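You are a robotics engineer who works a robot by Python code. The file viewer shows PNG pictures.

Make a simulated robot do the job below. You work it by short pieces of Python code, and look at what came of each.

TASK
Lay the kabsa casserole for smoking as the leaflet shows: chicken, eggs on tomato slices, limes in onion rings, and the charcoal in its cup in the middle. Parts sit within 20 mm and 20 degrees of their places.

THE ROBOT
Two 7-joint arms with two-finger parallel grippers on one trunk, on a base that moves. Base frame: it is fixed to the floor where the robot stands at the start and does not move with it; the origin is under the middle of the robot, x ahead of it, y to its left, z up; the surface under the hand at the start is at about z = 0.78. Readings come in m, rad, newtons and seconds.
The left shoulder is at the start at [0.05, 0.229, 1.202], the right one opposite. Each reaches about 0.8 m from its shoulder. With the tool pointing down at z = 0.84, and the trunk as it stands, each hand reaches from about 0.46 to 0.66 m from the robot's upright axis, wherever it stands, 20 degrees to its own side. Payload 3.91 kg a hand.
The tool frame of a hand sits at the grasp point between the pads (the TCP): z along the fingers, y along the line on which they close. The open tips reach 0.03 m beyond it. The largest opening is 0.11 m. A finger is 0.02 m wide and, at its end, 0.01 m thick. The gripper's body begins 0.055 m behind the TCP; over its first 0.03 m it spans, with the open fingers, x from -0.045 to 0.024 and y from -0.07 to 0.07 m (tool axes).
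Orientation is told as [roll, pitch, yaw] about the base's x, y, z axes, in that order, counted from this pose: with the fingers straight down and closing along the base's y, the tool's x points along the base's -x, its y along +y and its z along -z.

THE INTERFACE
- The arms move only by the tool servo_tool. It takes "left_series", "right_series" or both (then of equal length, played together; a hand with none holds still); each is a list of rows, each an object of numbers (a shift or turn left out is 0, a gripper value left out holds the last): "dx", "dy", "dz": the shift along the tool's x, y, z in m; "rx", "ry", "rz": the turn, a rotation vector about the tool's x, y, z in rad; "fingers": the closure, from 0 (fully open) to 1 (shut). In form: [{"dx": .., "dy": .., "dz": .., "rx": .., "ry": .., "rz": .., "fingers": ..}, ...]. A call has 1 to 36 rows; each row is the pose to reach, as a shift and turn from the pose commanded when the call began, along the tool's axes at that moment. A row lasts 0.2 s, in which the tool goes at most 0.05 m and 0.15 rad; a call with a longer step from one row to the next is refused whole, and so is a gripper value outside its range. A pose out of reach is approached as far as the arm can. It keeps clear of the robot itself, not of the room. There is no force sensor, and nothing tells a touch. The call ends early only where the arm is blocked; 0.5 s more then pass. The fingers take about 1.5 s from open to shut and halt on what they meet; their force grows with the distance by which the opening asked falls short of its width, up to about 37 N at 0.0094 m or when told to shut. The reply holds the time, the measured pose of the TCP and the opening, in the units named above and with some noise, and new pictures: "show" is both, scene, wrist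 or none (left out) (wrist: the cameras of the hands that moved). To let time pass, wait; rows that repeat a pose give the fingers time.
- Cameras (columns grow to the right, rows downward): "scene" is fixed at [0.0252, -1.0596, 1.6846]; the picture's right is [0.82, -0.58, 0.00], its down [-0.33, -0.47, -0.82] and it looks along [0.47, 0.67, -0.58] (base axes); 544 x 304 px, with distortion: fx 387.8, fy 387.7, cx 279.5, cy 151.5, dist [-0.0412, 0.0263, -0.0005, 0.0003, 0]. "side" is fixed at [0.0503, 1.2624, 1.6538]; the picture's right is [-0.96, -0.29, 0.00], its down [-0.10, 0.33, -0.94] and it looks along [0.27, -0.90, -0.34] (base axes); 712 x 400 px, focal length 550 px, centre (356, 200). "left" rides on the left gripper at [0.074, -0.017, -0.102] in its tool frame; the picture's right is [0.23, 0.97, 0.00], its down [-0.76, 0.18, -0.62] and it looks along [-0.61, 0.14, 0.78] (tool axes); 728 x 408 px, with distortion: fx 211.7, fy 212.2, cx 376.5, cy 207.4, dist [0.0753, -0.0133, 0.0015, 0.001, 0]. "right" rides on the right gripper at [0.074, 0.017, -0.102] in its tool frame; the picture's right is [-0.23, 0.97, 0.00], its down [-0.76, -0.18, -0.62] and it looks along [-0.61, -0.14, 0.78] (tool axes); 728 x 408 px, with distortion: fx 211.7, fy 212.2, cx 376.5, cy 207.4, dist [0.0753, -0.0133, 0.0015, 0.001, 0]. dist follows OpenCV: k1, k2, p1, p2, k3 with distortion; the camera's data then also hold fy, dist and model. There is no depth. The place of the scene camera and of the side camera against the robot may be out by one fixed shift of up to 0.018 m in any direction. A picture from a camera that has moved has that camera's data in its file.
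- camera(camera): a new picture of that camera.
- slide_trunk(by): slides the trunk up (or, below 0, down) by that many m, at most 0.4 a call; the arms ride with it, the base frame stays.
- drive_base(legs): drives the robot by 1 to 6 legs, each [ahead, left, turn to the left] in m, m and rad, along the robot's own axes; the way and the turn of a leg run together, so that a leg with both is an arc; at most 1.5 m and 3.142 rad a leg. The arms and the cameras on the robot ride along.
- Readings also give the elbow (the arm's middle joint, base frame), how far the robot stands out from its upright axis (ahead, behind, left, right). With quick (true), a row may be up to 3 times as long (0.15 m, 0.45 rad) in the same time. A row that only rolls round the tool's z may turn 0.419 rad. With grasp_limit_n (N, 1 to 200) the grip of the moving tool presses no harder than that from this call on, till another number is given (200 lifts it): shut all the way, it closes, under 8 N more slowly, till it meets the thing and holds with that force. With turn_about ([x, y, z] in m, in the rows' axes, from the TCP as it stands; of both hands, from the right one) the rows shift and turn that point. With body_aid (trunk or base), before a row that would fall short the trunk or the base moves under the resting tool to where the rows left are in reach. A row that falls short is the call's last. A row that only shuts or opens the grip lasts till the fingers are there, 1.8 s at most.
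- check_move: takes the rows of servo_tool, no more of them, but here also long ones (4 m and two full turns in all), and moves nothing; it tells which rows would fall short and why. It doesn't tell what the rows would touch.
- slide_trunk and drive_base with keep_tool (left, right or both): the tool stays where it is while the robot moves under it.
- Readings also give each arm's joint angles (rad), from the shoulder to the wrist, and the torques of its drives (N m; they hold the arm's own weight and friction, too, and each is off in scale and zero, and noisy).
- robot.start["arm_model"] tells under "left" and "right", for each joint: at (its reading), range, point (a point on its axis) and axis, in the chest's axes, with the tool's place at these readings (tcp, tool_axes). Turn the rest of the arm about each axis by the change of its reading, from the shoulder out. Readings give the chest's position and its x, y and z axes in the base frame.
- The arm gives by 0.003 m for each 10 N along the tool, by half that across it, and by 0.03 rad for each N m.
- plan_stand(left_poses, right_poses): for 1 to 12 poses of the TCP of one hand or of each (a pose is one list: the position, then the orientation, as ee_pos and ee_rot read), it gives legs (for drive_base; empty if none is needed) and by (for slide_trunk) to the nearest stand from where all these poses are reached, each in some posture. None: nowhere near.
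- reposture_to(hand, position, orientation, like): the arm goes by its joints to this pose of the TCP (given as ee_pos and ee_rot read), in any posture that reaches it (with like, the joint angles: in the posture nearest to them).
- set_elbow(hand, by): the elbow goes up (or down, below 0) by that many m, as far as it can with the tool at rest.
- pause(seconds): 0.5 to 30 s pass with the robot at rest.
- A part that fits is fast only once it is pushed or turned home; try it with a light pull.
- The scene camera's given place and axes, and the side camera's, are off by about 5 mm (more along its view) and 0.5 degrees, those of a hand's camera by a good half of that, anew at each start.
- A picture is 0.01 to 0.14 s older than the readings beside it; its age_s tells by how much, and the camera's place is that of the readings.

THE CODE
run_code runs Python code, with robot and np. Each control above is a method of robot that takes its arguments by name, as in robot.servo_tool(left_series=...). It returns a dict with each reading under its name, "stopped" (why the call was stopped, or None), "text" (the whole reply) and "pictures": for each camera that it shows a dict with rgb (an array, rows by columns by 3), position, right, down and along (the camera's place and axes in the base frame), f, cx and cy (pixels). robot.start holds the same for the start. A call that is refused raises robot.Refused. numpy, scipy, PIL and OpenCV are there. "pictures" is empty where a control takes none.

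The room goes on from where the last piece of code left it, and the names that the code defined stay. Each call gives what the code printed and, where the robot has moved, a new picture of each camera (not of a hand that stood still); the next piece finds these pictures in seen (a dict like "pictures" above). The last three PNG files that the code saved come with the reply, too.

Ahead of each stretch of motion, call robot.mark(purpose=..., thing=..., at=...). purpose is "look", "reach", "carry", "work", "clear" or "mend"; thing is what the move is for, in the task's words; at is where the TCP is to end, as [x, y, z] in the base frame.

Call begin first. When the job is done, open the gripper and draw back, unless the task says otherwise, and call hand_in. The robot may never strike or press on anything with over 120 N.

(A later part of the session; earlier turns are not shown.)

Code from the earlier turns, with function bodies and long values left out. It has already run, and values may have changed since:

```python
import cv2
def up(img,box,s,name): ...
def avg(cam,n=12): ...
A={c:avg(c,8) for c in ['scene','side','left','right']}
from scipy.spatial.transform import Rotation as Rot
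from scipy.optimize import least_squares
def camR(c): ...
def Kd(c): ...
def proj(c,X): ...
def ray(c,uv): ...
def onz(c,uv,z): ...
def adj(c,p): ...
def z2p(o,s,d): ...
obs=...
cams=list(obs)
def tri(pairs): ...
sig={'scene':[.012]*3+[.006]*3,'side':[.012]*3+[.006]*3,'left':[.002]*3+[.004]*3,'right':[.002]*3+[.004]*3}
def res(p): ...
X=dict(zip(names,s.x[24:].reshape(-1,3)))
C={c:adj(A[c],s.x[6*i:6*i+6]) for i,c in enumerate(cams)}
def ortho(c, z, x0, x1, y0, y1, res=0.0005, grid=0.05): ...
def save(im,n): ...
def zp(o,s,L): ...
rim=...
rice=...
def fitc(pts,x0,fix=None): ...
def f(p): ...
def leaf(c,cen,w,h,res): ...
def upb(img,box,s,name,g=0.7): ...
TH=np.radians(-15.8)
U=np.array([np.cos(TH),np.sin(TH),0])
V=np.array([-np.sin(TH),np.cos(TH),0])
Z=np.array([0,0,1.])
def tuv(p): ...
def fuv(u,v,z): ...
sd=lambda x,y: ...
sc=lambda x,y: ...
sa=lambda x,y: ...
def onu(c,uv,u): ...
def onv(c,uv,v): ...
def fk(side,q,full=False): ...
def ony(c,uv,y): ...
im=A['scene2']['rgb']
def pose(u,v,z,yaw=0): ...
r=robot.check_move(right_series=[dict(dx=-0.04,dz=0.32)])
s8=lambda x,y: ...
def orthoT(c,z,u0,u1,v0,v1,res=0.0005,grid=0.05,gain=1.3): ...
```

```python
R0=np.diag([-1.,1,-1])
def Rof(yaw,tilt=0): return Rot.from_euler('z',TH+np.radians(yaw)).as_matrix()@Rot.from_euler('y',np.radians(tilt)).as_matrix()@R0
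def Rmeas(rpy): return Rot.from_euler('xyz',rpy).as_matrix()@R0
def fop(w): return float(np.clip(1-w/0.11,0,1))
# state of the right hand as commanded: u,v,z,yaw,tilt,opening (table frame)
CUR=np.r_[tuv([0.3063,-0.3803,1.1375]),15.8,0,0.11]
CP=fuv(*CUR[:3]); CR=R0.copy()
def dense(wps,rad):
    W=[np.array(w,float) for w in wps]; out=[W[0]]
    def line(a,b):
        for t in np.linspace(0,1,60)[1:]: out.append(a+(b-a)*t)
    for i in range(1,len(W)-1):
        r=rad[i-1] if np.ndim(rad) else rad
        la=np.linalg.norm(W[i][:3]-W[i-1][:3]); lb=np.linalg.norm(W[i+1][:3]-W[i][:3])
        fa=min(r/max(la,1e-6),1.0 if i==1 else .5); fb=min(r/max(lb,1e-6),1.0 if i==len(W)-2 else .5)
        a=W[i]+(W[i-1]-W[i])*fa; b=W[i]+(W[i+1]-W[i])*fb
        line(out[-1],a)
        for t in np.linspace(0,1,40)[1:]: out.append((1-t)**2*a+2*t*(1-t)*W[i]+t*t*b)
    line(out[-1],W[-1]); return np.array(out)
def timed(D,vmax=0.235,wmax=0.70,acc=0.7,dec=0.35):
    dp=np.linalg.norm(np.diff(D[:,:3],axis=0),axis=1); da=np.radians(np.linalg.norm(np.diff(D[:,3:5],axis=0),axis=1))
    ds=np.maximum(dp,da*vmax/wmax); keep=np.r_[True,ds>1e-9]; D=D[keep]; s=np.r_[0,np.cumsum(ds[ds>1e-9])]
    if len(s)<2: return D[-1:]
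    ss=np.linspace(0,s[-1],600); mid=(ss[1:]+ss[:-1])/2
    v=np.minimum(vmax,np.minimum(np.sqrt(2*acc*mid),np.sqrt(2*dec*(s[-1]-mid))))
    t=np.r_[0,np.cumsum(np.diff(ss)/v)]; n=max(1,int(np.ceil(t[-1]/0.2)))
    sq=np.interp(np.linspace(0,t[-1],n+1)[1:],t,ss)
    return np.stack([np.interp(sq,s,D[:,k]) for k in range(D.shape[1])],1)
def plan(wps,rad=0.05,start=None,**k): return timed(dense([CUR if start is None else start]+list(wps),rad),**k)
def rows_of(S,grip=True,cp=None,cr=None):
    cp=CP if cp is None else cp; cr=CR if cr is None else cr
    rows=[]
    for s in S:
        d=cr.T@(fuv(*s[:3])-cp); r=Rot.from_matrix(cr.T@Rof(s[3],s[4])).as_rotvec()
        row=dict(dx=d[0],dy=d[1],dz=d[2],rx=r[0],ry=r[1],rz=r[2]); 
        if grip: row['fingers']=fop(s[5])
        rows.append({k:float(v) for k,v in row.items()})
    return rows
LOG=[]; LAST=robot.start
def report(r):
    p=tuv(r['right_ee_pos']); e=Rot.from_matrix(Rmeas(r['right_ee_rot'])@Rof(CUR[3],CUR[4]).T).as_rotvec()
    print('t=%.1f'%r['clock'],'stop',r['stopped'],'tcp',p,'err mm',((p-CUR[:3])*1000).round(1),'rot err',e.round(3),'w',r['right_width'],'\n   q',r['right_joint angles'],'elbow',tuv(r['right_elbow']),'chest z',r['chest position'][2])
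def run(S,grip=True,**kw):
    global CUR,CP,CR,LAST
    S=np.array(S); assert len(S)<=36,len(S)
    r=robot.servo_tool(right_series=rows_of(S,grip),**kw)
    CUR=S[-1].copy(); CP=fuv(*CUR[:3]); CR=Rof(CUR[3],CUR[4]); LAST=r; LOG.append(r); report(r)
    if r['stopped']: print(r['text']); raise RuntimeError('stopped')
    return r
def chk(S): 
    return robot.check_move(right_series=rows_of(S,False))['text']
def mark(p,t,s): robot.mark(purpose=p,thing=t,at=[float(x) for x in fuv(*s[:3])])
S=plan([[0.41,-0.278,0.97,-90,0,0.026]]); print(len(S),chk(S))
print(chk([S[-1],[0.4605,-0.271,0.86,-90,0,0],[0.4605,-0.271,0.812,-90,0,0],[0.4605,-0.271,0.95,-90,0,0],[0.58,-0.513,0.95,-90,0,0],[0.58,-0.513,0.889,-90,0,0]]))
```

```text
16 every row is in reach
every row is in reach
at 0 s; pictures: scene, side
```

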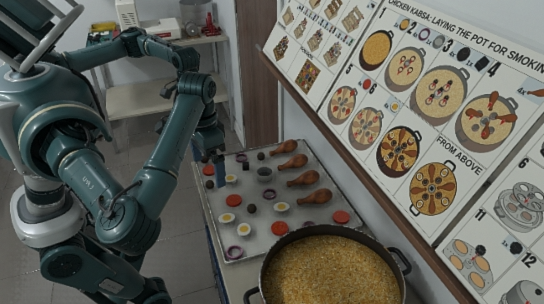

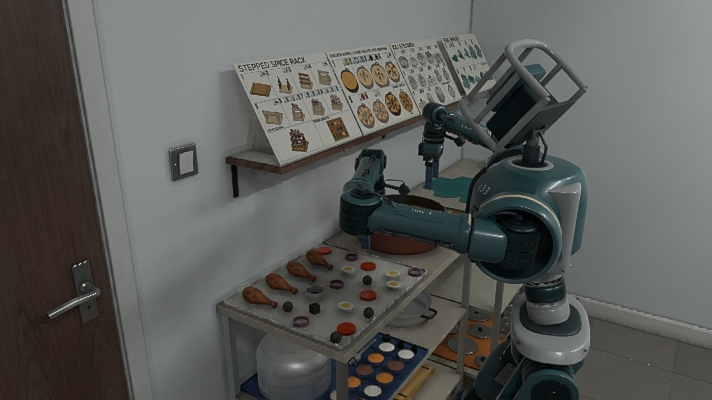

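```python
mark('reach','onion ring',[0.4605,-0.271,0.812])
r=run(S); print(r['text'])
def snap(cam='right',n=4):
    q=avg(cam,n); q.pop('stack'); return q
K1=snap(); upb(K1['rgb'],(0,0,728,408),2,'a.png',0.75)
```

```text
t=3.6 stop None tcp [ 0.4103 -0.2782  0.9691] err mm [ 0.3 -0.2 -0.9] rot err [-0.     0.002  0.001] w 0.0257 
   q [0.524, 1.581, -0.682, 2.204, -1.656, 1.44, -0.661] elbow [ 0.2123 -0.5029  1.2015] chest z 1.2021
clock: 3.6
left_ee_pos: [0.4126, -0.057, 1.0671]
left_ee_rot: [-0.001, 0.0, 0.003]
left_width: 0.1097
left_joint angles: [1.665, 0.094, -1.504, 1.545, 1.663, -1.649, 1.457]
left_joint torques: [13.31, 1.15, 6.23, -1.75, 0.08, -0.01, 0.01]
left_elbow: [0.357, 0.2373, 1.2321]
right_ee_pos: [0.319, -0.3794, 0.9691]
right_ee_rot: [-0.002, -0.001, -1.846]
right_width: 0.0257
right_joint angles: [0.524, 1.581, -0.682, 2.204, -1.656, 1.44, -0.661]
right_joint torques: [5.96, 8.02, 5.73, -0.15, -0.08, 0.1, -0.02]
right_elbow: [0.0673, -0.5417, 1.2015]
right joints allow a turn about the tool's z of: [3.665, -2.269]
trunk travel left (down, up): [-0.422, 0.081]
robot x, y, heading: [0.001, 0.002, 0.004]
stands out: [0.458, 0.295, 0.295, 0.601]
chest position: [0.0002, -0.0003, 1.2021]
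chest axes: [[1.0, 0.0, -0.0001], [0.0, 1.0, 0.0001], [0.0001, -0.0001, 1.0]]
at 4 s; pictures: scene, right, side, a.png
```

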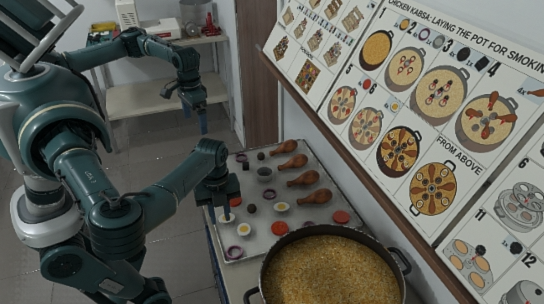

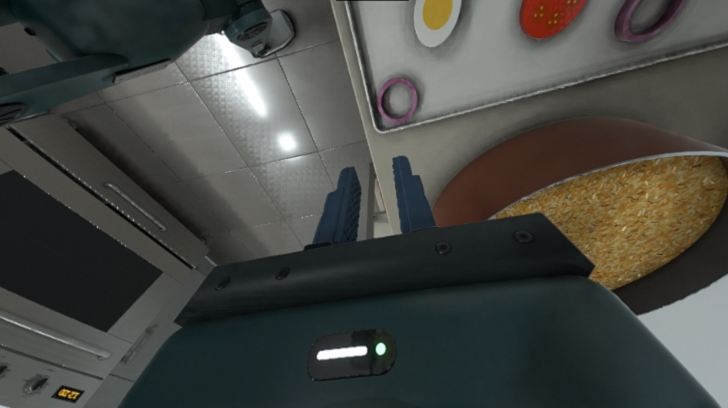

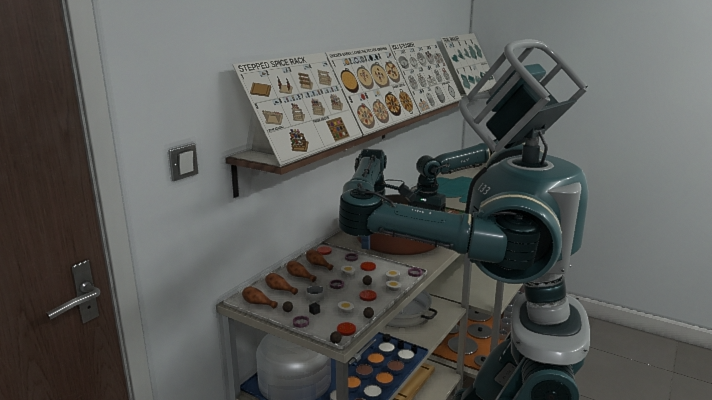

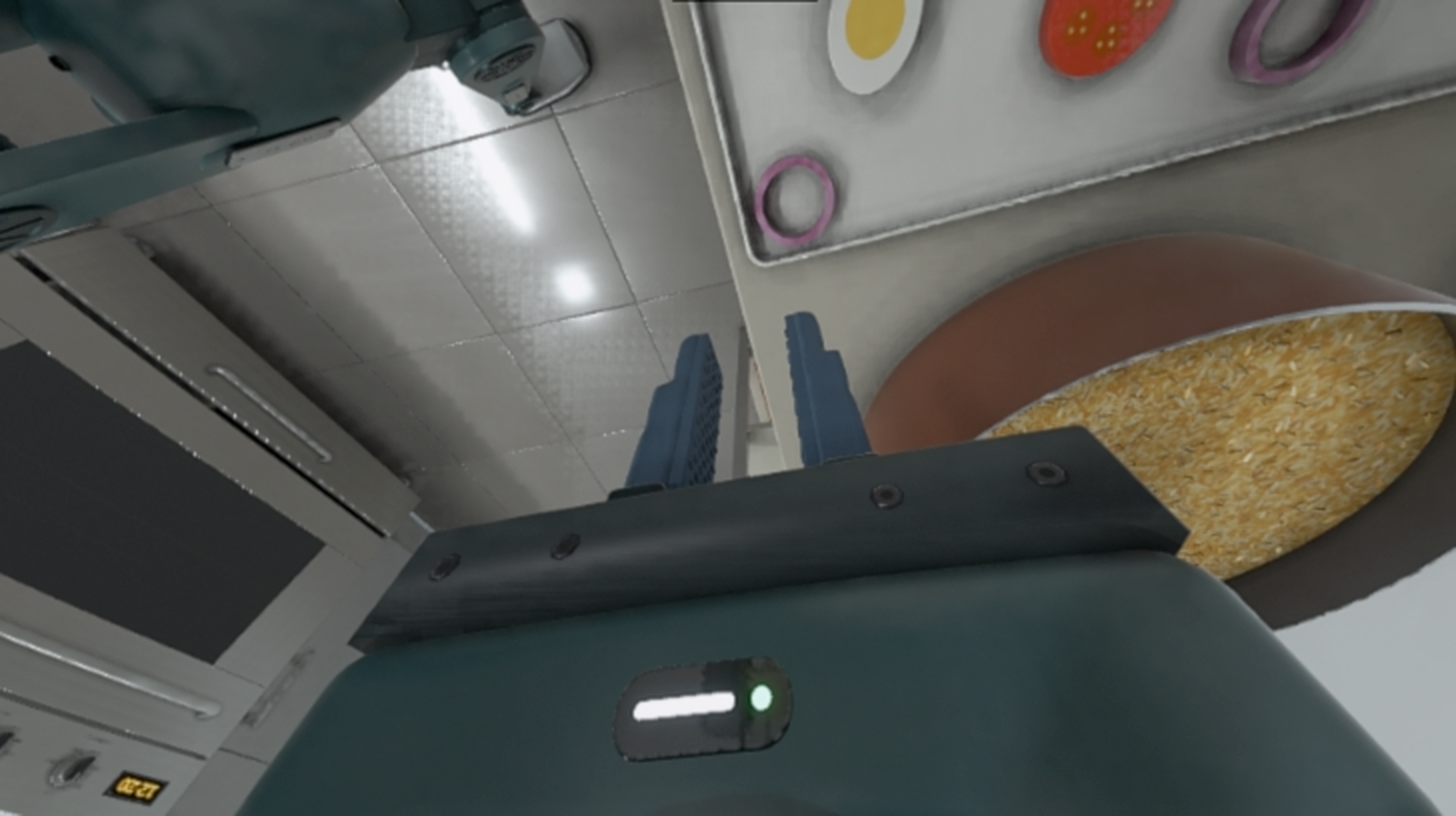

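```python
k2=lambda L:zp((0,0),2,L)
for z in (0,0.05,0.1,0.15,0.2,0.25):
    W=onz(K1,k2([(590,60),(575,22),(580,85),(520,113),(540,35),(450,68)]),z)[:,:2]; print(z,W.round(3).tolist(),np.hypot(*W.T).round(3))
upb(K1['rgb'],(190,0,320,75),10,'a.png',0.6)
save(orthoT(K1,0.7895,0.38,0.52,-0.33,-0.17,0.00015,0.02),'b.png')
Kc=snap('scene'); upb(Kc['rgb'],(60,220,220,304),8,'c.png',0.6)
```

```text
0 [[0.084, -0.161], [0.097, -0.111], [0.042, -0.179], [-0.095, -0.155], [0.028, -0.094], [-0.156, -0.049]] [0.182 0.147 0.183 0.182 0.098 0.163]
0.05 [[0.097, -0.168], [0.109, -0.121], [0.056, -0.185], [-0.074, -0.163], [0.043, -0.104], [-0.132, -0.061]] [0.194 0.162 0.193 0.179 0.113 0.146]
0.1 [[0.11, -0.175], [0.121, -0.13], [0.071, -0.191], [-0.053, -0.17], [0.059, -0.114], [-0.108, -0.073]] [0.207 0.177 0.204 0.178 0.129 0.131]
0.15 [[0.122, -0.182], [0.133, -0.139], [0.086, -0.197], [-0.032, -0.177], [0.074, -0.125], [-0.084, -0.086]] [0.22  0.193 0.215 0.18  0.145 0.12 ]
0.2 [[0.135, -0.189], [0.145, -0.149], [0.1, -0.204], [-0.011, -0.185], [0.089, -0.135], [-0.061, -0.098]] [0.233 0.208 0.227 0.185 0.162 0.115]
0.25 [[0.148, -0.196], [0.157, -0.158], [0.115, -0.21], [0.01, -0.192], [0.105, -0.145], [-0.037, -0.11]] [0.246 0.223 0.239 0.192 0.179 0.116]
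at 4 s; pictures: a.png, b.png, c.png
```

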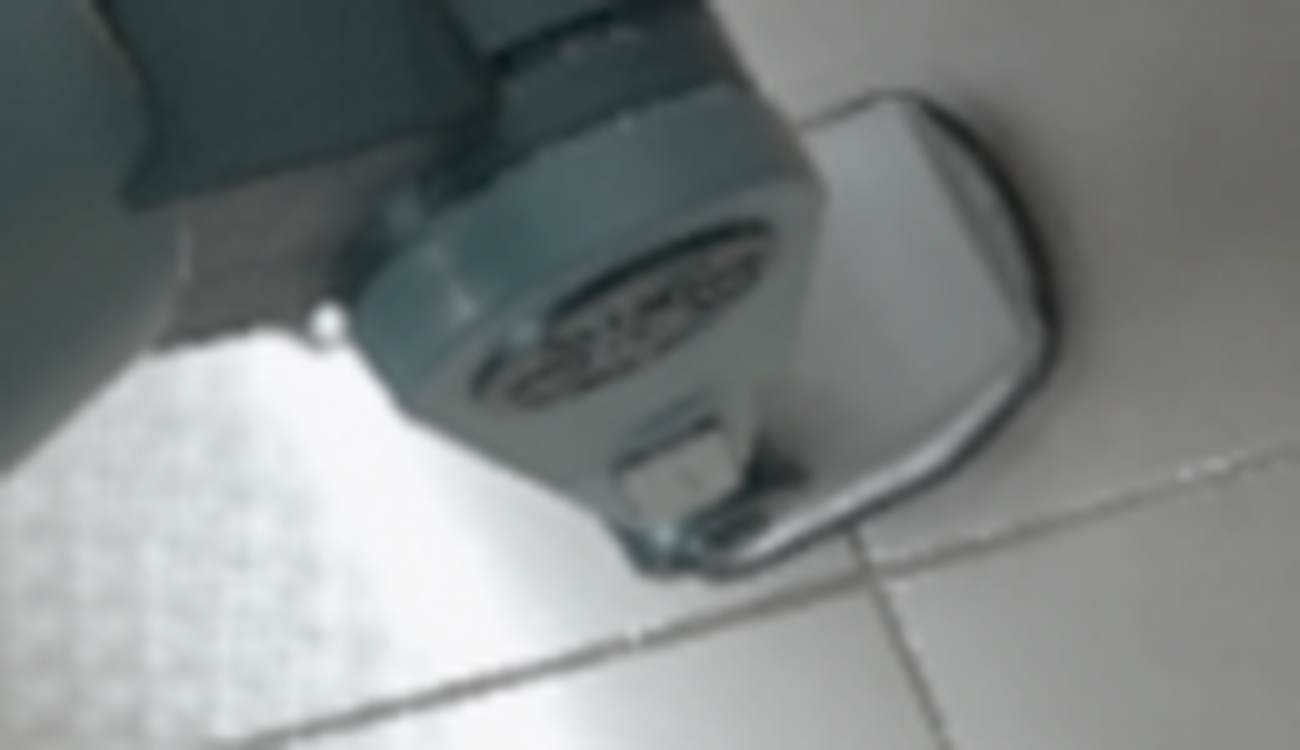

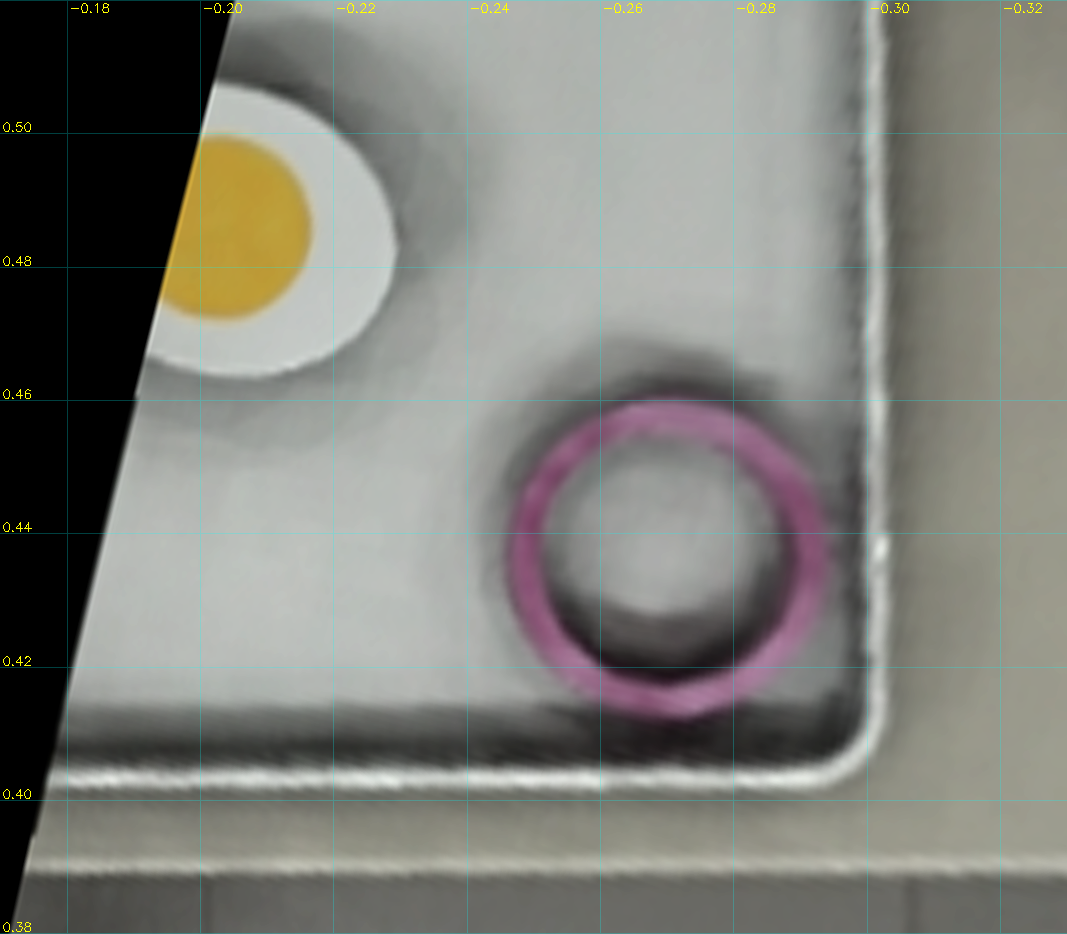

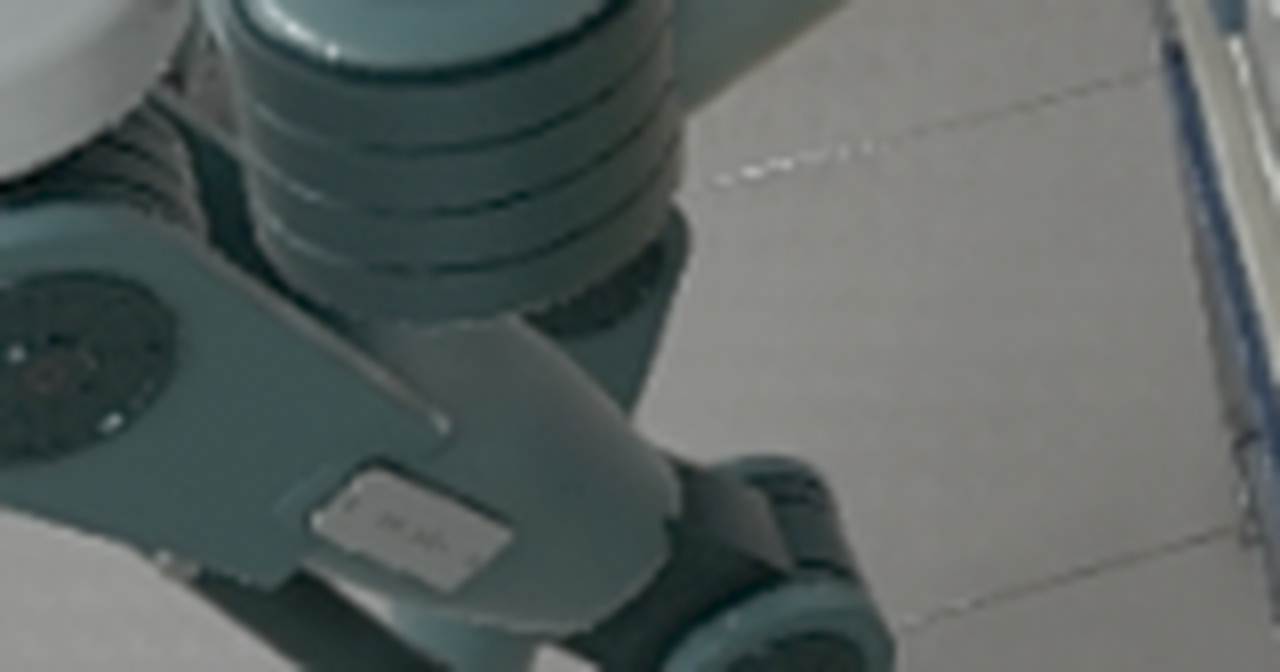

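```python
print('knee hub',tri([(K1,k2((503,64))),(C['scene'],s8(785,668))]))
S=plan([[0.458,-0.2705,0.89,-90,0,0.026],[0.458,-0.2705,0.85,-90,0,0.026]],rad=0.03); print(len(S))
r=run(S)
K2=snap(); upb(K2['rgb'],(240,0,560,260),4.5,'a.png',0.75)
save(orthoT(K2,0.7895,0.38,0.52,-0.33,-0.17,0.00015,0.02),'b.png')
```

```text
knee hub [ 0.1284 -0.1926  0.4862]
6
t=5.3 stop None tcp [ 0.4568 -0.2708  0.85  ] err mm [-1.2 -0.3  0. ] rot err [0.001 0.002 0.002] w 0.0257 
   q [0.438, 1.271, -0.792, 1.901, -1.944, 1.356, -0.75] elbow [ 0.2444 -0.4755  1.1093] chest z 1.2022
at 5 s; pictures: scene, right, side, a.png, b.png
```

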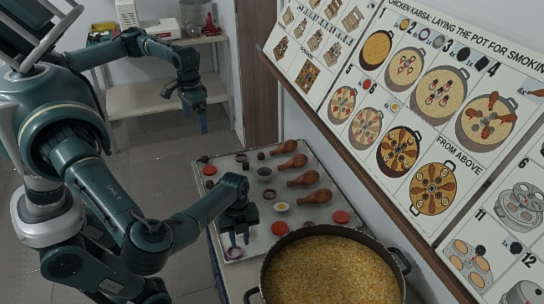

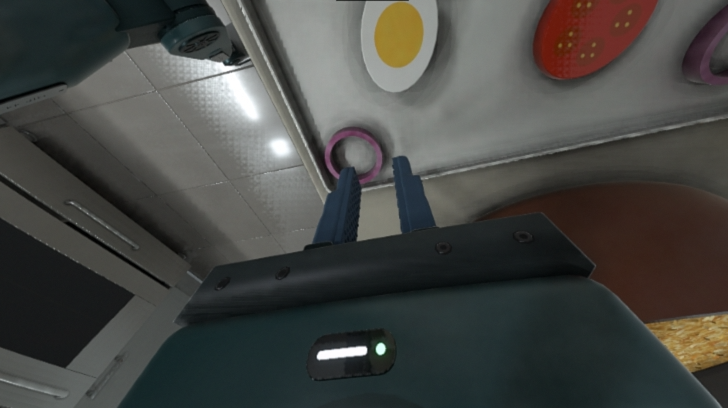

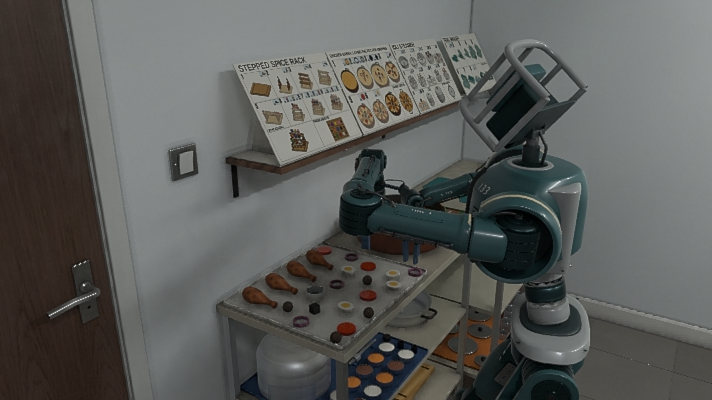

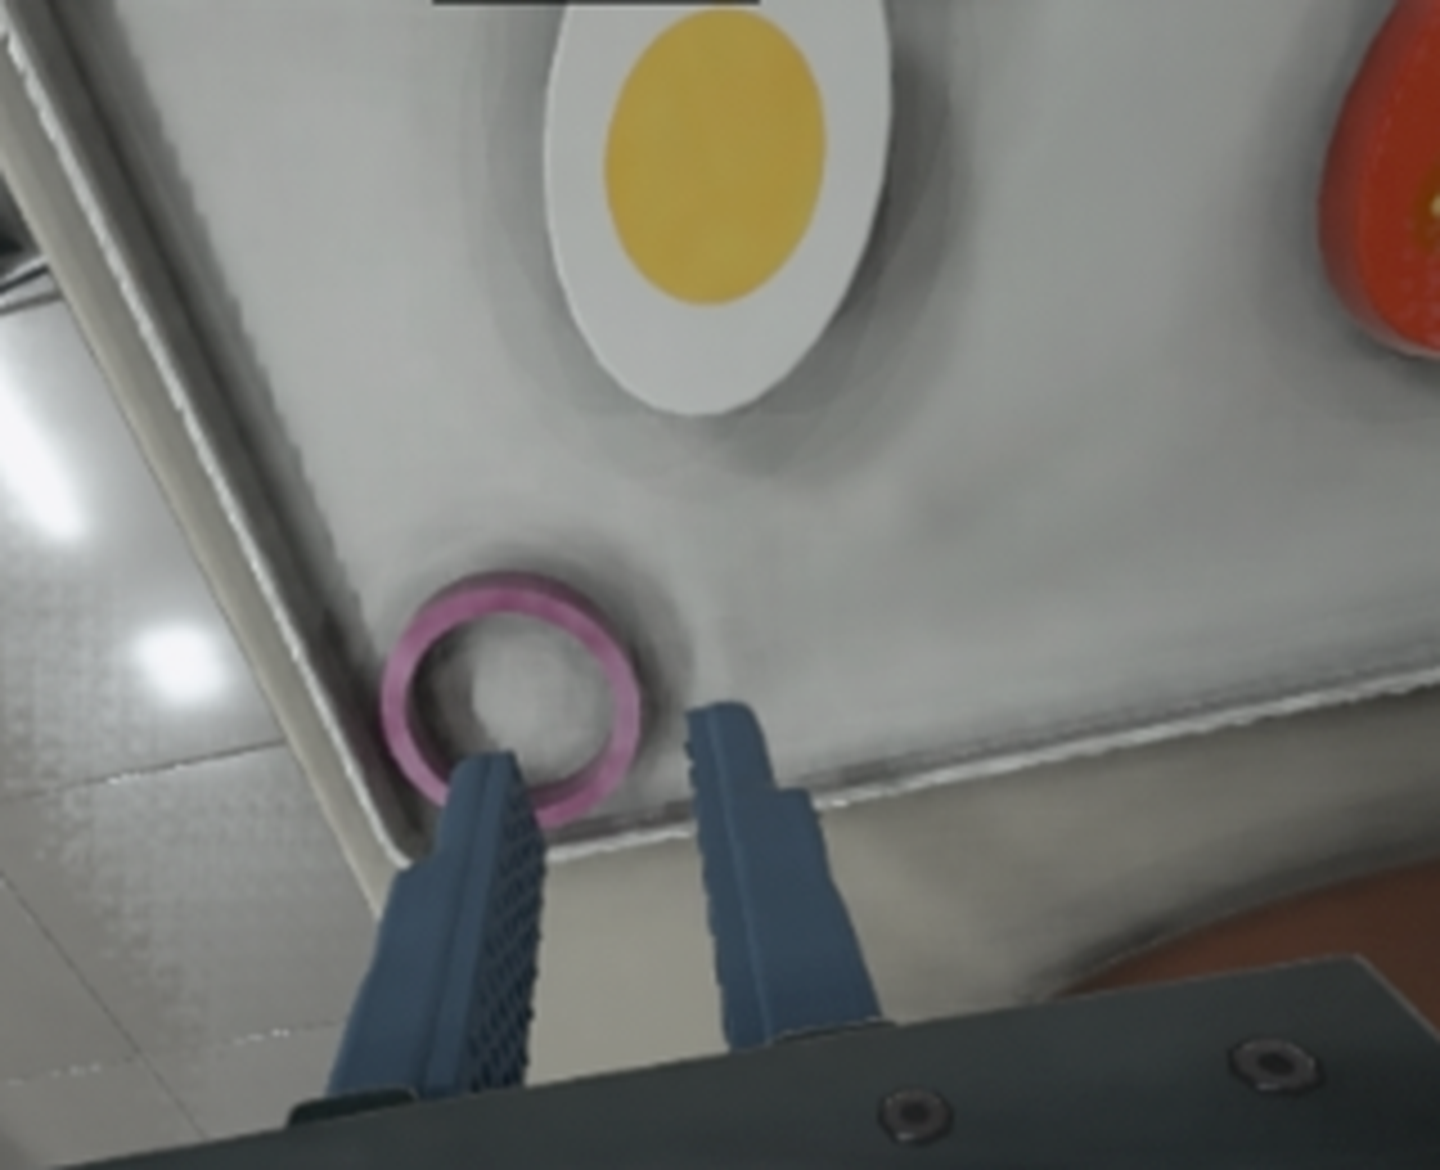

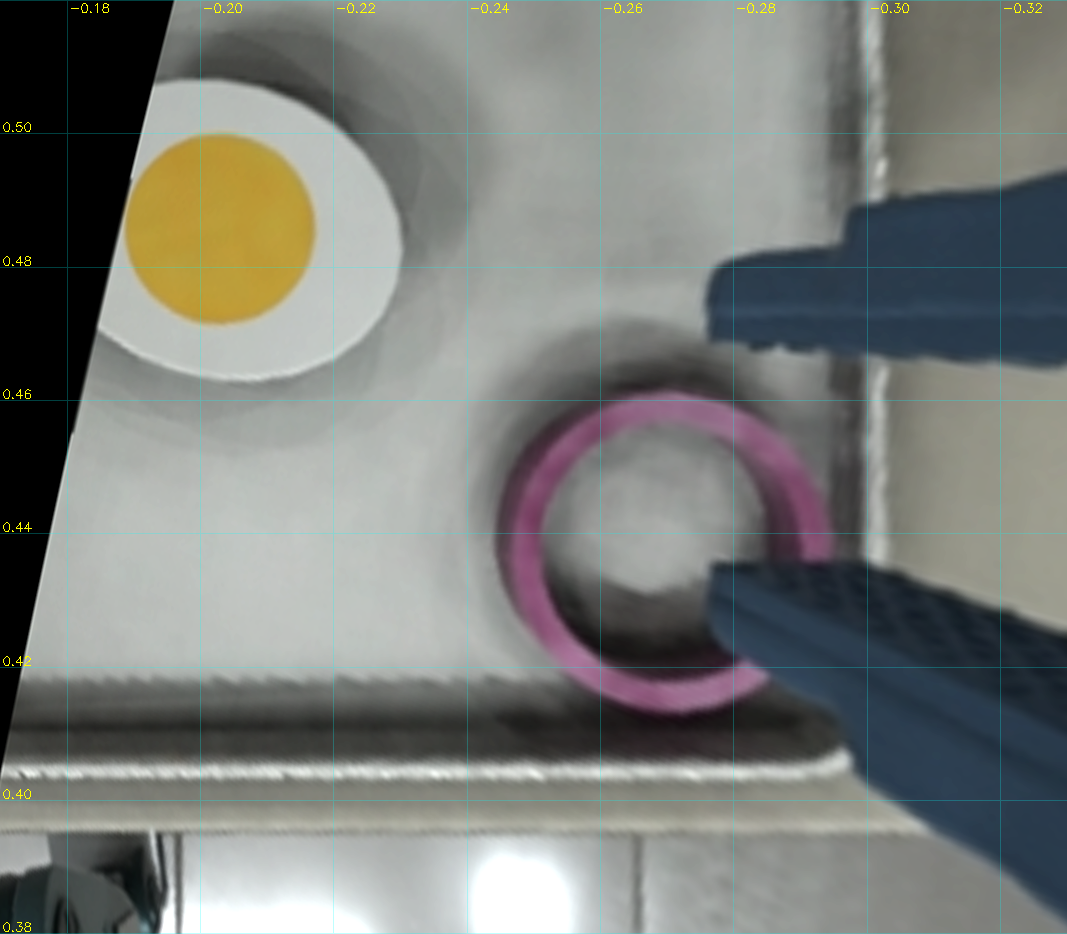

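```python
def adjm(c,p):  # mount error, in the camera's own axes
    R=camR(c); return adj(c,np.r_[R.T@p[:3],R.T@p[3:6]])
def blob(c,P3,test,half=0.03,res=0.0003):
    u,v,z=tuv(P3); im=orthoT(c,z,u-half,u+half,v-half,v+half,res,0,1.0)
    m=test(im).astype(np.uint8); m=cv2.morphologyEx(m,cv2.MORPH_CLOSE,np.ones((5,5),np.uint8))
    n,lab,st,cen=cv2.connectedComponentsWithStats(m)
    if n<2: return None
    i=1+np.argmax(st[1:,4]); mm=(lab==i).astype(np.uint8)
    cs,_=cv2.findContours(mm,cv2.RETR_EXTERNAL,cv2.CHAIN_APPROX_NONE); cc=max(cs,key=len)
    if len(cc)<6: return None
    (cx,cy),(a,b),ang=cv2.fitEllipse(cc); M=cv2.moments(cc); cx,cy=M['m10']/M['m00'],M['m01']/M['m00']
    return fuv(u+half-cy*res,v+half-cx*res,z),a*res,b*res,ang
def isyolk(im):
    f=im.astype(float); y=(f[...,0]+f[...,1])/2-f[...,2]; y=y*(f[...,1]>0.6*f[...,0]); return y>max(25,0.55*np.percentile(y,97))
VIEWS=[dict(c=A[k],kind=k,obs=dict(obs[k])) for k in cams]
def addyolks(vw,Xs,names=('E1','E2','E3','E4')):
    for n in names:
        if n not in Xs: continue
        uv=proj(vw['c'],Xs[n])[0]; h,w=vw['c']['rgb'].shape[:2]
        if not(0<uv[0]<w and 0<uv[1]<h): continue
        b=blob(vw['c'],Xs[n],isyolk,0.028)
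        if b and 0.024<b[1] and b[2]<0.031 and b[2]/b[1]<1.1: vw['obs'][n]=proj(vw['c'],b[0])[0]; print(vw['kind'],n,tuv(b[0]),round(b[1],4),round(b[2],4))
for vw in VIEWS: addyolks(vw,X)
v1=dict(c=K1,kind='right',obs={'O1t':proj(K1,fuv(.4363,-.2702,.7895))[0],'TC':proj(K1,fuv(.4065,-.2982,.7895))[0]})
v2=dict(c=K2,kind='right',obs={'O1t':proj(K2,fuv(.437,-.2707,.7895))[0]}); addyolks(v2,X)
v1['obs']['E1']=proj(K1,fuv(.486,-.2027,.7895))[0]; del v1['obs']['TC']
VIEWS+= [v1,v2]
VIEWS[3]['obs']['O1t']=proj(C['right'],fuv(.48-.0378,-.09-.1812,.786))[0]
TOOLCAM=dict(A['right']); TOOLCAM.update(position=np.array([0.074,0.017,-0.102]))
Rs=Rmeas(robot.start['right_ee_rot']); 
for k in('right','down','along'): TOOLCAM[k]=Rs.T@A['right'][k]
TOOLCAM['position']=Rs.T@(A['right']['position']-np.array(robot.start['right_ee_pos'])); print(TOOLCAM['position'])
FP=np.array([[.01,-.01285,.03],[.01,.01285,.03],[.01,-.055,.03],[-.01,-.055,.03],[.01,.055,.03],[-.01,.055,.03]])
FO=np.array([zp((240,0),4.5,(514,752)),zp((240,0),4.5,(686,710)),zp((140,85),6,(945,562)),zp((140,85),6,(1015,680)),zp((140,60),2.8,(886,235)),zp((140,60),2.8,(886,315))])
print((proj(TOOLCAM,FP)-FO).round(1))
def BA(VIEWS,fw=1.0,verbose=True):
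    cnt={}
    for vw in VIEWS:
        for k in vw['obs']: cnt[k]=cnt.get(k,0)+1
    nm=sorted(k for k in cnt if cnt[k]>1); kinds=['scene','side','left','right']
    X0=np.array([tri([(vw['c'],vw['obs'][n]) for vw in VIEWS if n in vw['obs']]) for n in nm])
    hv=[i for i,vw in enumerate(VIEWS) if vw['kind']=='right']
    def res(p):
        Xp=p[24:24+3*len(nm)].reshape(-1,3); e=p[24+3*len(nm):].reshape(-1,6); r=[]
        for i,vw in enumerate(VIEWS):
            j=kinds.index(vw['kind']); q=adjm(vw['c'],p[6*j:6*j+6])
            if i in hv: q=adj(q,e[hv.index(i)])
            ks=[k for k in vw['obs'] if k in nm]
            if ks:
                sg=np.array([0.25 if k[0]=='E' else 0.5 for k in ks])[:,None]
                r.append(((proj(q,Xp[[nm.index(k) for k in ks]])-np.array([vw['obs'][k] for k in ks]))/sg).ravel())
        r.append((e/([.0003]*3+[.0008]*3)).ravel())
        for j,k in enumerate(kinds): r.append(p[6*j:6*j+6]/(sig[k] if j<2 else [.003]*3+[.005]*3))
        r.append(fw*(proj(adjm(TOOLCAM,p[18:24]),FP)-FO).ravel())
        return np.concatenate(r)
    s=least_squares(res,np.r_[np.zeros(24),X0.ravel(),np.zeros(6*len(hv))],loss='soft_l1',x_scale=0.003)
    M=dict(zip(kinds,s.x[:24].reshape(4,6))); XX=dict(zip(nm,s.x[24:24+3*len(nm)].reshape(-1,3)))
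    if verbose:
        print('rms',np.sqrt(np.mean(s.fun**2))); print(s.x[:24].reshape(4,6)); print('finger res',(proj(adjm(TOOLCAM,M['right']),FP)-FO).round(1).tolist())
        print({k:tuv(v).round(4).tolist() for k,v in XX.items()})
    return M,XX
M,X2=BA(VIEWS,0.0); M,X2=BA(VIEWS,1.0)
```

```text
scene E1 [ 0.4865 -0.1871  0.7983] 0.0241 0.025
scene E2 [ 0.4471 -0.1221  0.7984] 0.0246 0.025
left E1 [ 0.4884 -0.2026  0.7983] 0.0261 0.0264
left E2 [ 0.4497 -0.1377  0.7984] 0.0262 0.0263
left E3 [ 0.6295 -0.1481  0.7986] 0.0259 0.0259
left E4 [0.506  0.0526 0.7989] 0.0258 0.0261
right E1 [ 0.4897 -0.2047  0.7983] 0.0248 0.025
right E2 [ 0.4509 -0.1401  0.7984] 0.0247 0.0251
right E3 [ 0.6312 -0.1499  0.7986] 0.0243 0.0246
right E4 [0.5063 0.0492 0.7989] 0.0244 0.0246
right E1 [ 0.4851 -0.2026  0.7983] 0.0264 0.0265
[ 0.0744  0.0163 -0.1026]
[[ 3.  -0.6]
 [ 1.4  0.8]
 [ 3.  -0.2]
 [ 3.1  2. ]
 [ 2.7 -0. ]
 [ 2.3 -1.3]]
rms 0.42582900862195455
[[ 0.0077  0.0057  0.0025 -0.0038 -0.0024  0.003 ]
 [-0.0084  0.0076  0.0027 -0.0003  0.0009  0.0014]
 [ 0.0014 -0.0011 -0.0013 -0.0022  0.0002 -0.0017]
 [ 0.0011 -0.0004 -0.001   0.0028  0.0033  0.0043]]
finger res [[0.6, 0.9], [-1.4, 2.3], [1.0, 1.4], [1.2, 3.5], [-0.9, 1.5], [-0.9, -0.1]]
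{'B1': [0.6952, -0.1391, 0.7912], 'B2': [0.6952, -0.0418, 0.7922], 'B3': [0.6942, 0.0568, 0.7921], 'B4': [0.6943, 0.1539, 0.7913], 'CH': [0.5763, 0.1087, 0.7939], 'CUP': [0.6269, 0.0371, 0.8055], 'E1': [0.4872, -0.2017, 0.7992], 'E2': [0.4486, -0.1369, 0.7992], 'E3': [0.6285, -0.1471, 0.7994], 'E4': [0.5046, 0.0532, 0.7994], 'L1': [0.5344, -0.12, 0.7959], 'L2': [0.4288, 0.0457, 0.7958], 'L3': [0.6481, 0.1462, 0.7957], 'L4': [0.4386, 0.1997, 0.7959], 'O1': [0.4391, -0.2692, 0.7868], 'O1t': [0.4393, -0.2693, 0.7904], 'O2': [0.614, -0.0606, 0.7851], 'O3': [0.6818, -0.253, 0.7856], 'O4': [0.5757, 0.1756, 0.7853], 'T1': [0.593, -0.2233, 0.7889], 'T2': [0.4893, -0.0521, 0.7904], 'T3': [0.7955, -0.2446, 0.7889], 'T4': [0.4451, 0.1373, 0.7889]}
rms 0.4959342746546788
[[ 0.0074  0.0051  0.0056 -0.0049 -0.0027  0.0028]
 [-0.0074  0.0085  0.0074  0.0002  0.0009 -0.    ]
 [ 0.0004 -0.0017 -0.0012 -0.0008  0.0001 -0.0025]
 [ 0.0012  0.0006  0.0001  0.0053  0.0031  0.0027]]
finger res [[0.5, -0.3], [-1.2, 1.0], [0.5, 0.2], [0.8, 2.5], [-0.2, 0.1], [-0.3, -1.2]]
{'B1': [0.694, -0.1399, 0.7918], 'B2': [0.6939, -0.0429, 0.7925], 'B3': [0.693, 0.0554, 0.7924], 'B4': [0.693, 0.1522, 0.7915], 'CH': [0.5754, 0.107, 0.7941], 'CUP': [0.6258, 0.0357, 0.8059], 'E1': [0.4867, -0.2025, 0.8], 'E2': [0.4482, -0.1379, 0.8], 'E3': [0.6274, -0.1479, 0.8001], 'E4': [0.5039, 0.0517, 0.7998], 'L1': [0.5337, -0.121, 0.7966], 'L2': [0.4283, 0.0441, 0.7963], 'L3': [0.6469, 0.1445, 0.7959], 'L4': [0.438, 0.1977, 0.7961], 'O1': [0.4389, -0.2697, 0.7878], 'O1t': [0.4391, -0.2699, 0.7908], 'O2': [0.613, -0.0617, 0.7857], 'O3': [0.6805, -0.2533, 0.7865], 'O4': [0.5747, 0.1738, 0.7855], 'T1': [0.5922, -0.2239, 0.7897], 'T2': [0.4887, -0.0533, 0.791], 'T3': [0.794, -0.245, 0.7896], 'T4': [0.4445, 0.1355, 0.7893]}
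at 5 s; pictures: none, as the robot has not moved
```

```python
M['right']=np.array([0.0012,0.0003,-0.0002,0.0045,0.0031,0.0032])
def cal(c,kind='right'): return adjm(c,M[kind])
ZT=0.7815
def withgrip(S,w,n=1):
    e=S[-1].copy(); e[5]=w; return np.vstack([S]+[e]*n)
S=plan([[0.459,-0.2698,ZT+0.032,-90,0,0.026]],dec=0.2); print(S[:,2])
r=run(withgrip(S,0),grasp_limit_n=8)
K=snap(); upb(K['rgb'],(240,60,520,260),4.5,'a.png',0.75)
```

```text
[0.8398 0.8254 0.8166 0.8135]
t=7.9 stop None tcp [ 0.4594 -0.2701  0.8135] err mm [ 0.4 -0.3  0. ] rot err [0.001 0.002 0.002] w 0.005 
   q [0.408, 1.208, -0.827, 1.822, -2.005, 1.3, -0.77] elbow [ 0.249  -0.4668  1.0942] chest z 1.2022
at 8 s; pictures: scene, right, side, a.png
```

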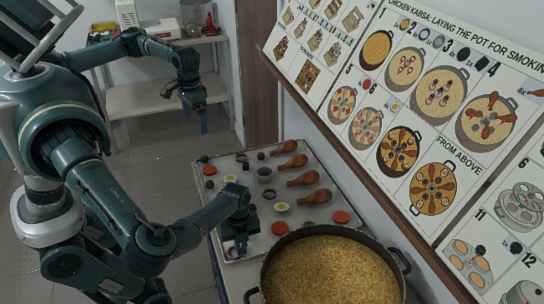

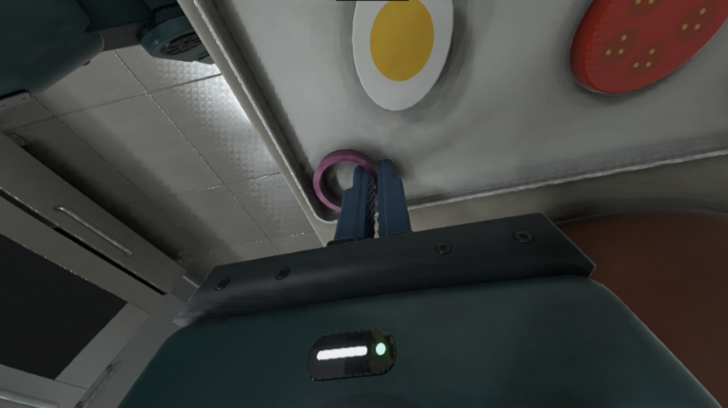

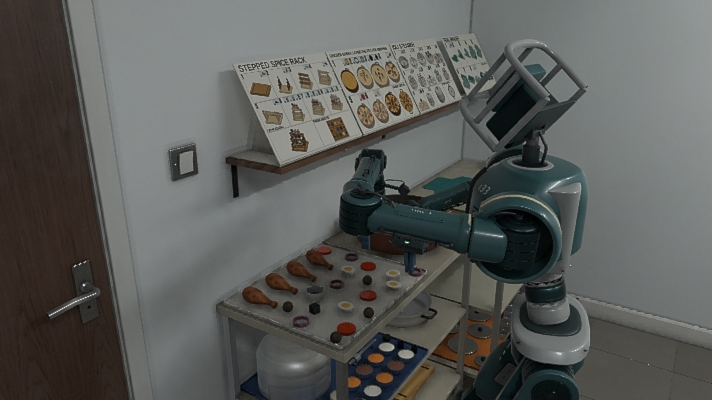

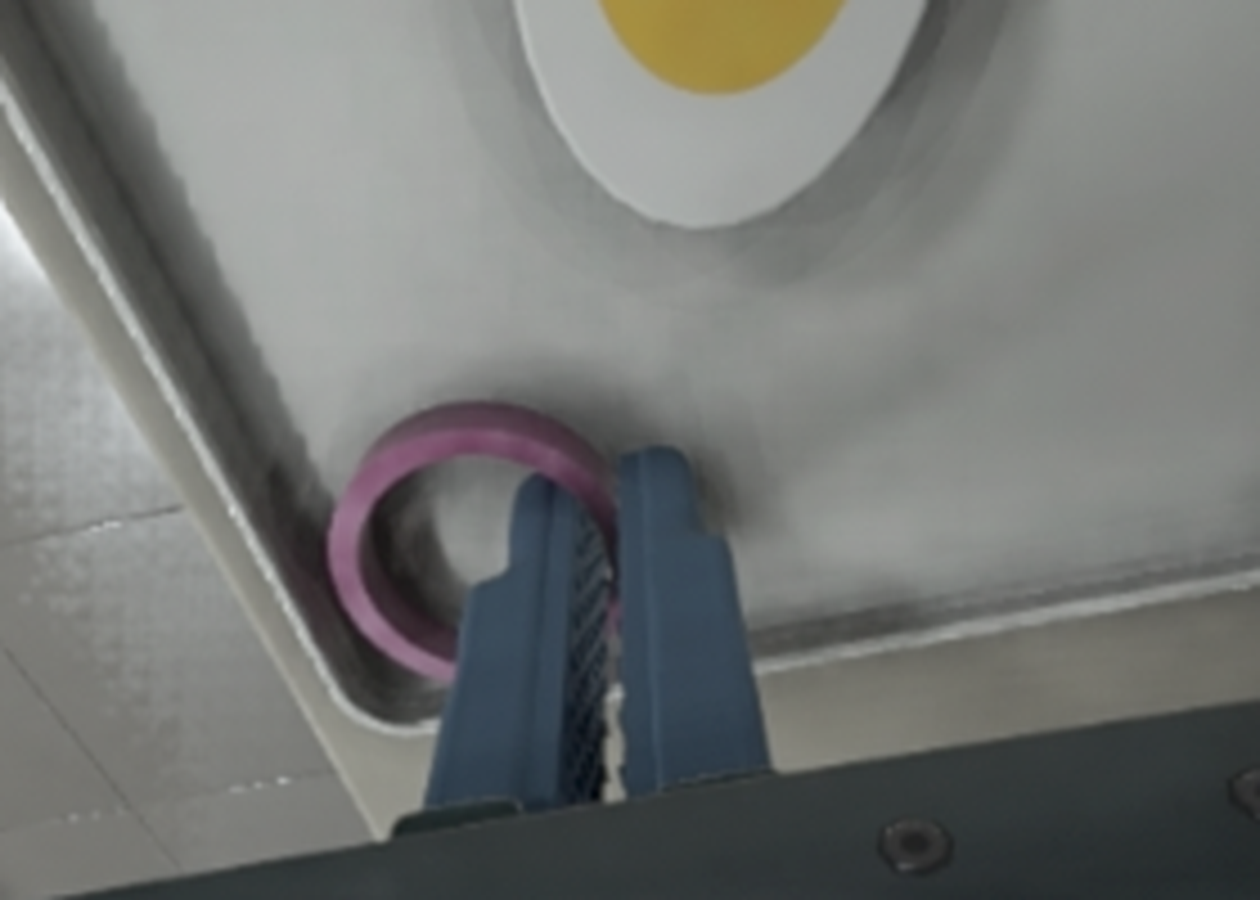

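```python
KG1=K
C={k:cal(A[k],k) for k in cams}
rim.pop('side',None)
rimfit,e=fitc(rim,[.45,-.66,.9,.17]); print(tuv(rimfit[:3]),rimfit[3],e.std())
ricefit,e=fitc(rice,[.45,-.66,.86,.17]); print(tuv(ricefit[:3]),ricefit[3],e.std())
PC=tuv(rimfit[:3])[:2]
tu,tv=PC[0]-0.069+0.0205,PC[1]
mark('carry','onion ring',[tu,tv,0.89])
S=plan([[0.459,-0.2698,0.89,-90,0,0],[0.485,-0.32,0.96,-90,0,0],[tu,tv,0.96,-90,0,0],[tu,tv,0.912,-90,0,0]],rad=0.045); print(len(S),chk(S))
r=run(S)
K3=snap(); upb(K3['rgb'],(0,0,728,300),2,'a.png',0.75)
```

```text
[ 0.6253 -0.5104  0.8971] 0.17042190627949944 0.0006777829388429943
[ 0.6249 -0.5096  0.8582] 0.16727086408916536 0.000842449686854474
11 every row is in reach
t=10.6 stop None tcp [ 0.5761 -0.5101  0.9107] err mm [-0.7  0.3 -1.3] rot err [0.001 0.002 0.002] w 0.0055 
   q [0.763, 1.196, -0.656, 0.916, -1.871, 1.52, -1.698] elbow [ 0.2808 -0.4523  1.123 ] chest z 1.2022
at 11 s; pictures: scene, right, side, a.png
```

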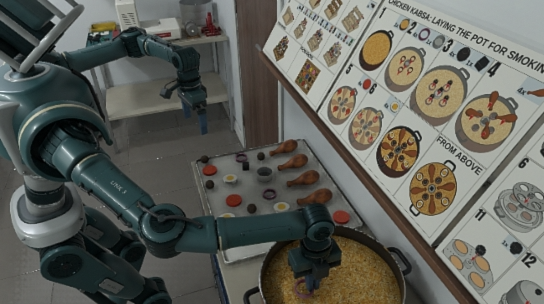

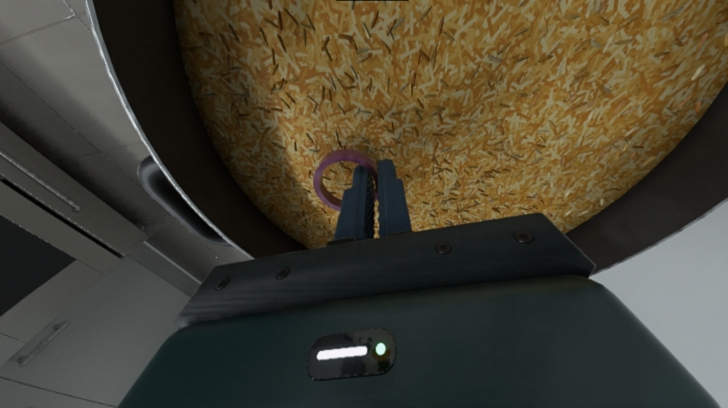

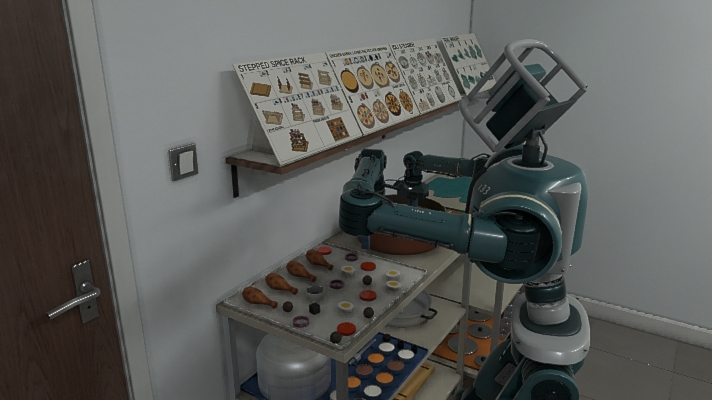

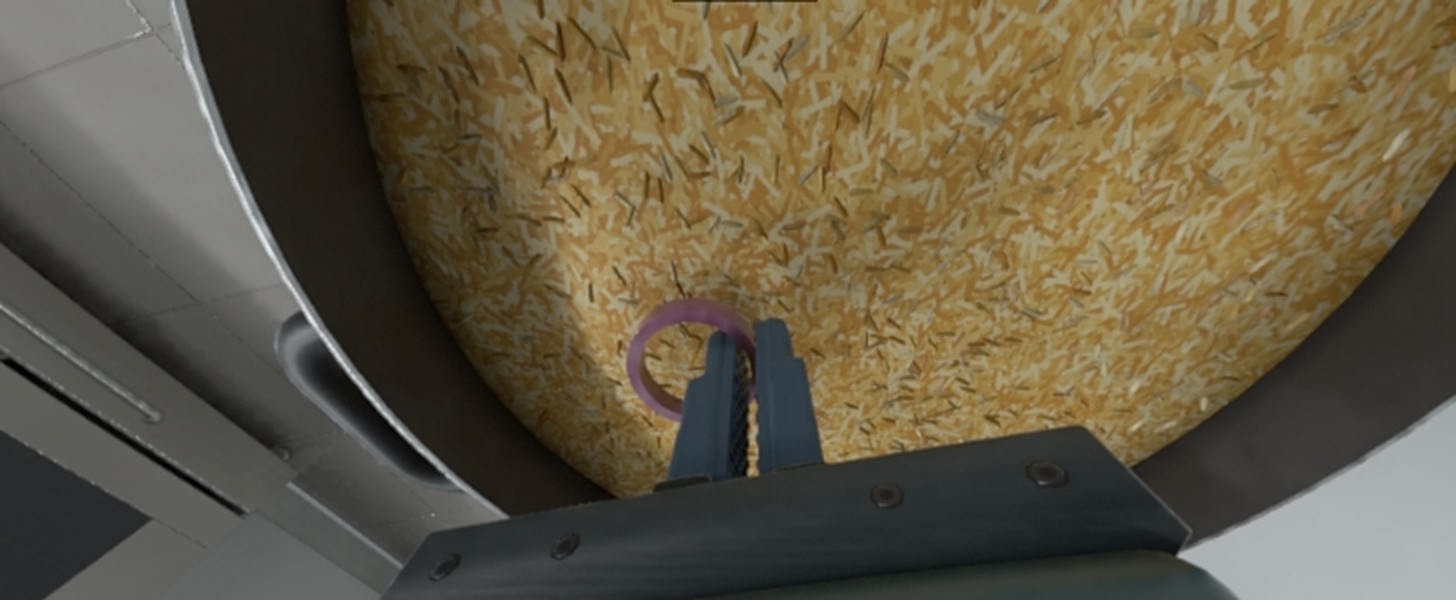

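```python
C['k3']=cal(K3)
rim['k3']=k2([(178,30),(205,105),(243,195),(300,305),(370,400),(440,470),(490,508),(1250,513),(1350,455),(1430,403)])
rice['k3']=k2([(348,10),(357,90),(385,205),(430,305),(490,395),(560,462),(610,493),(1140,462),(1250,383),(1350,290),(1440,190)])
rimfit,e=fitc(rim,[.45,-.66,.9,.17]); print(tuv(rimfit[:3]),rimfit[3],(e*1000).round(1))
ricefit,e=fitc(rice,[.45,-.66,.86,.17]); print(tuv(ricefit[:3]),ricefit[3],(e*1000).round(1))
a=orthoT(C['k3'],0.858,0.42,0.83,-0.72,-0.42,0.0004,0.02); save(a,'a.png')
save(orthoT(C['scene'],0.858,0.42,0.83,-0.72,-0.32,0.0004,0.02),'b.png')
```

```text
[ 0.6252 -0.5105  0.8965] 0.17048313125817455 [ 0.6 -0.5  0.1  0.6 -0.7  0.8  0.5  0.5  0.6  0.3 -0.7  0.2  1.1  0.  -0.2 -0.3  0.  -0.8 -1.4 -0.9 -0.7 -0.5  0.1  0.2  1.5  2.3 -0.5  1.   1.  -0.1 -0.5
 -0.6  0.3  0.8  0.8  0.2 -1.  -2.5 -1.8]
[ 0.6256 -0.5098  0.8577] 0.167216267468145 [ 2.2 -0.3  0.3 -0.8  0.3 -0.4 -0.6 -1.6 -0.7 -0.1  0.5  0.   0.6 -0.1  1.3  1.8  1.1  0.7 -1.7 -1.3 -0.4 -0.3  0.6  0.6 -1.1  0.5 -1.4 -1.2  1.4]
at 11 s; pictures: a.png, b.png
```

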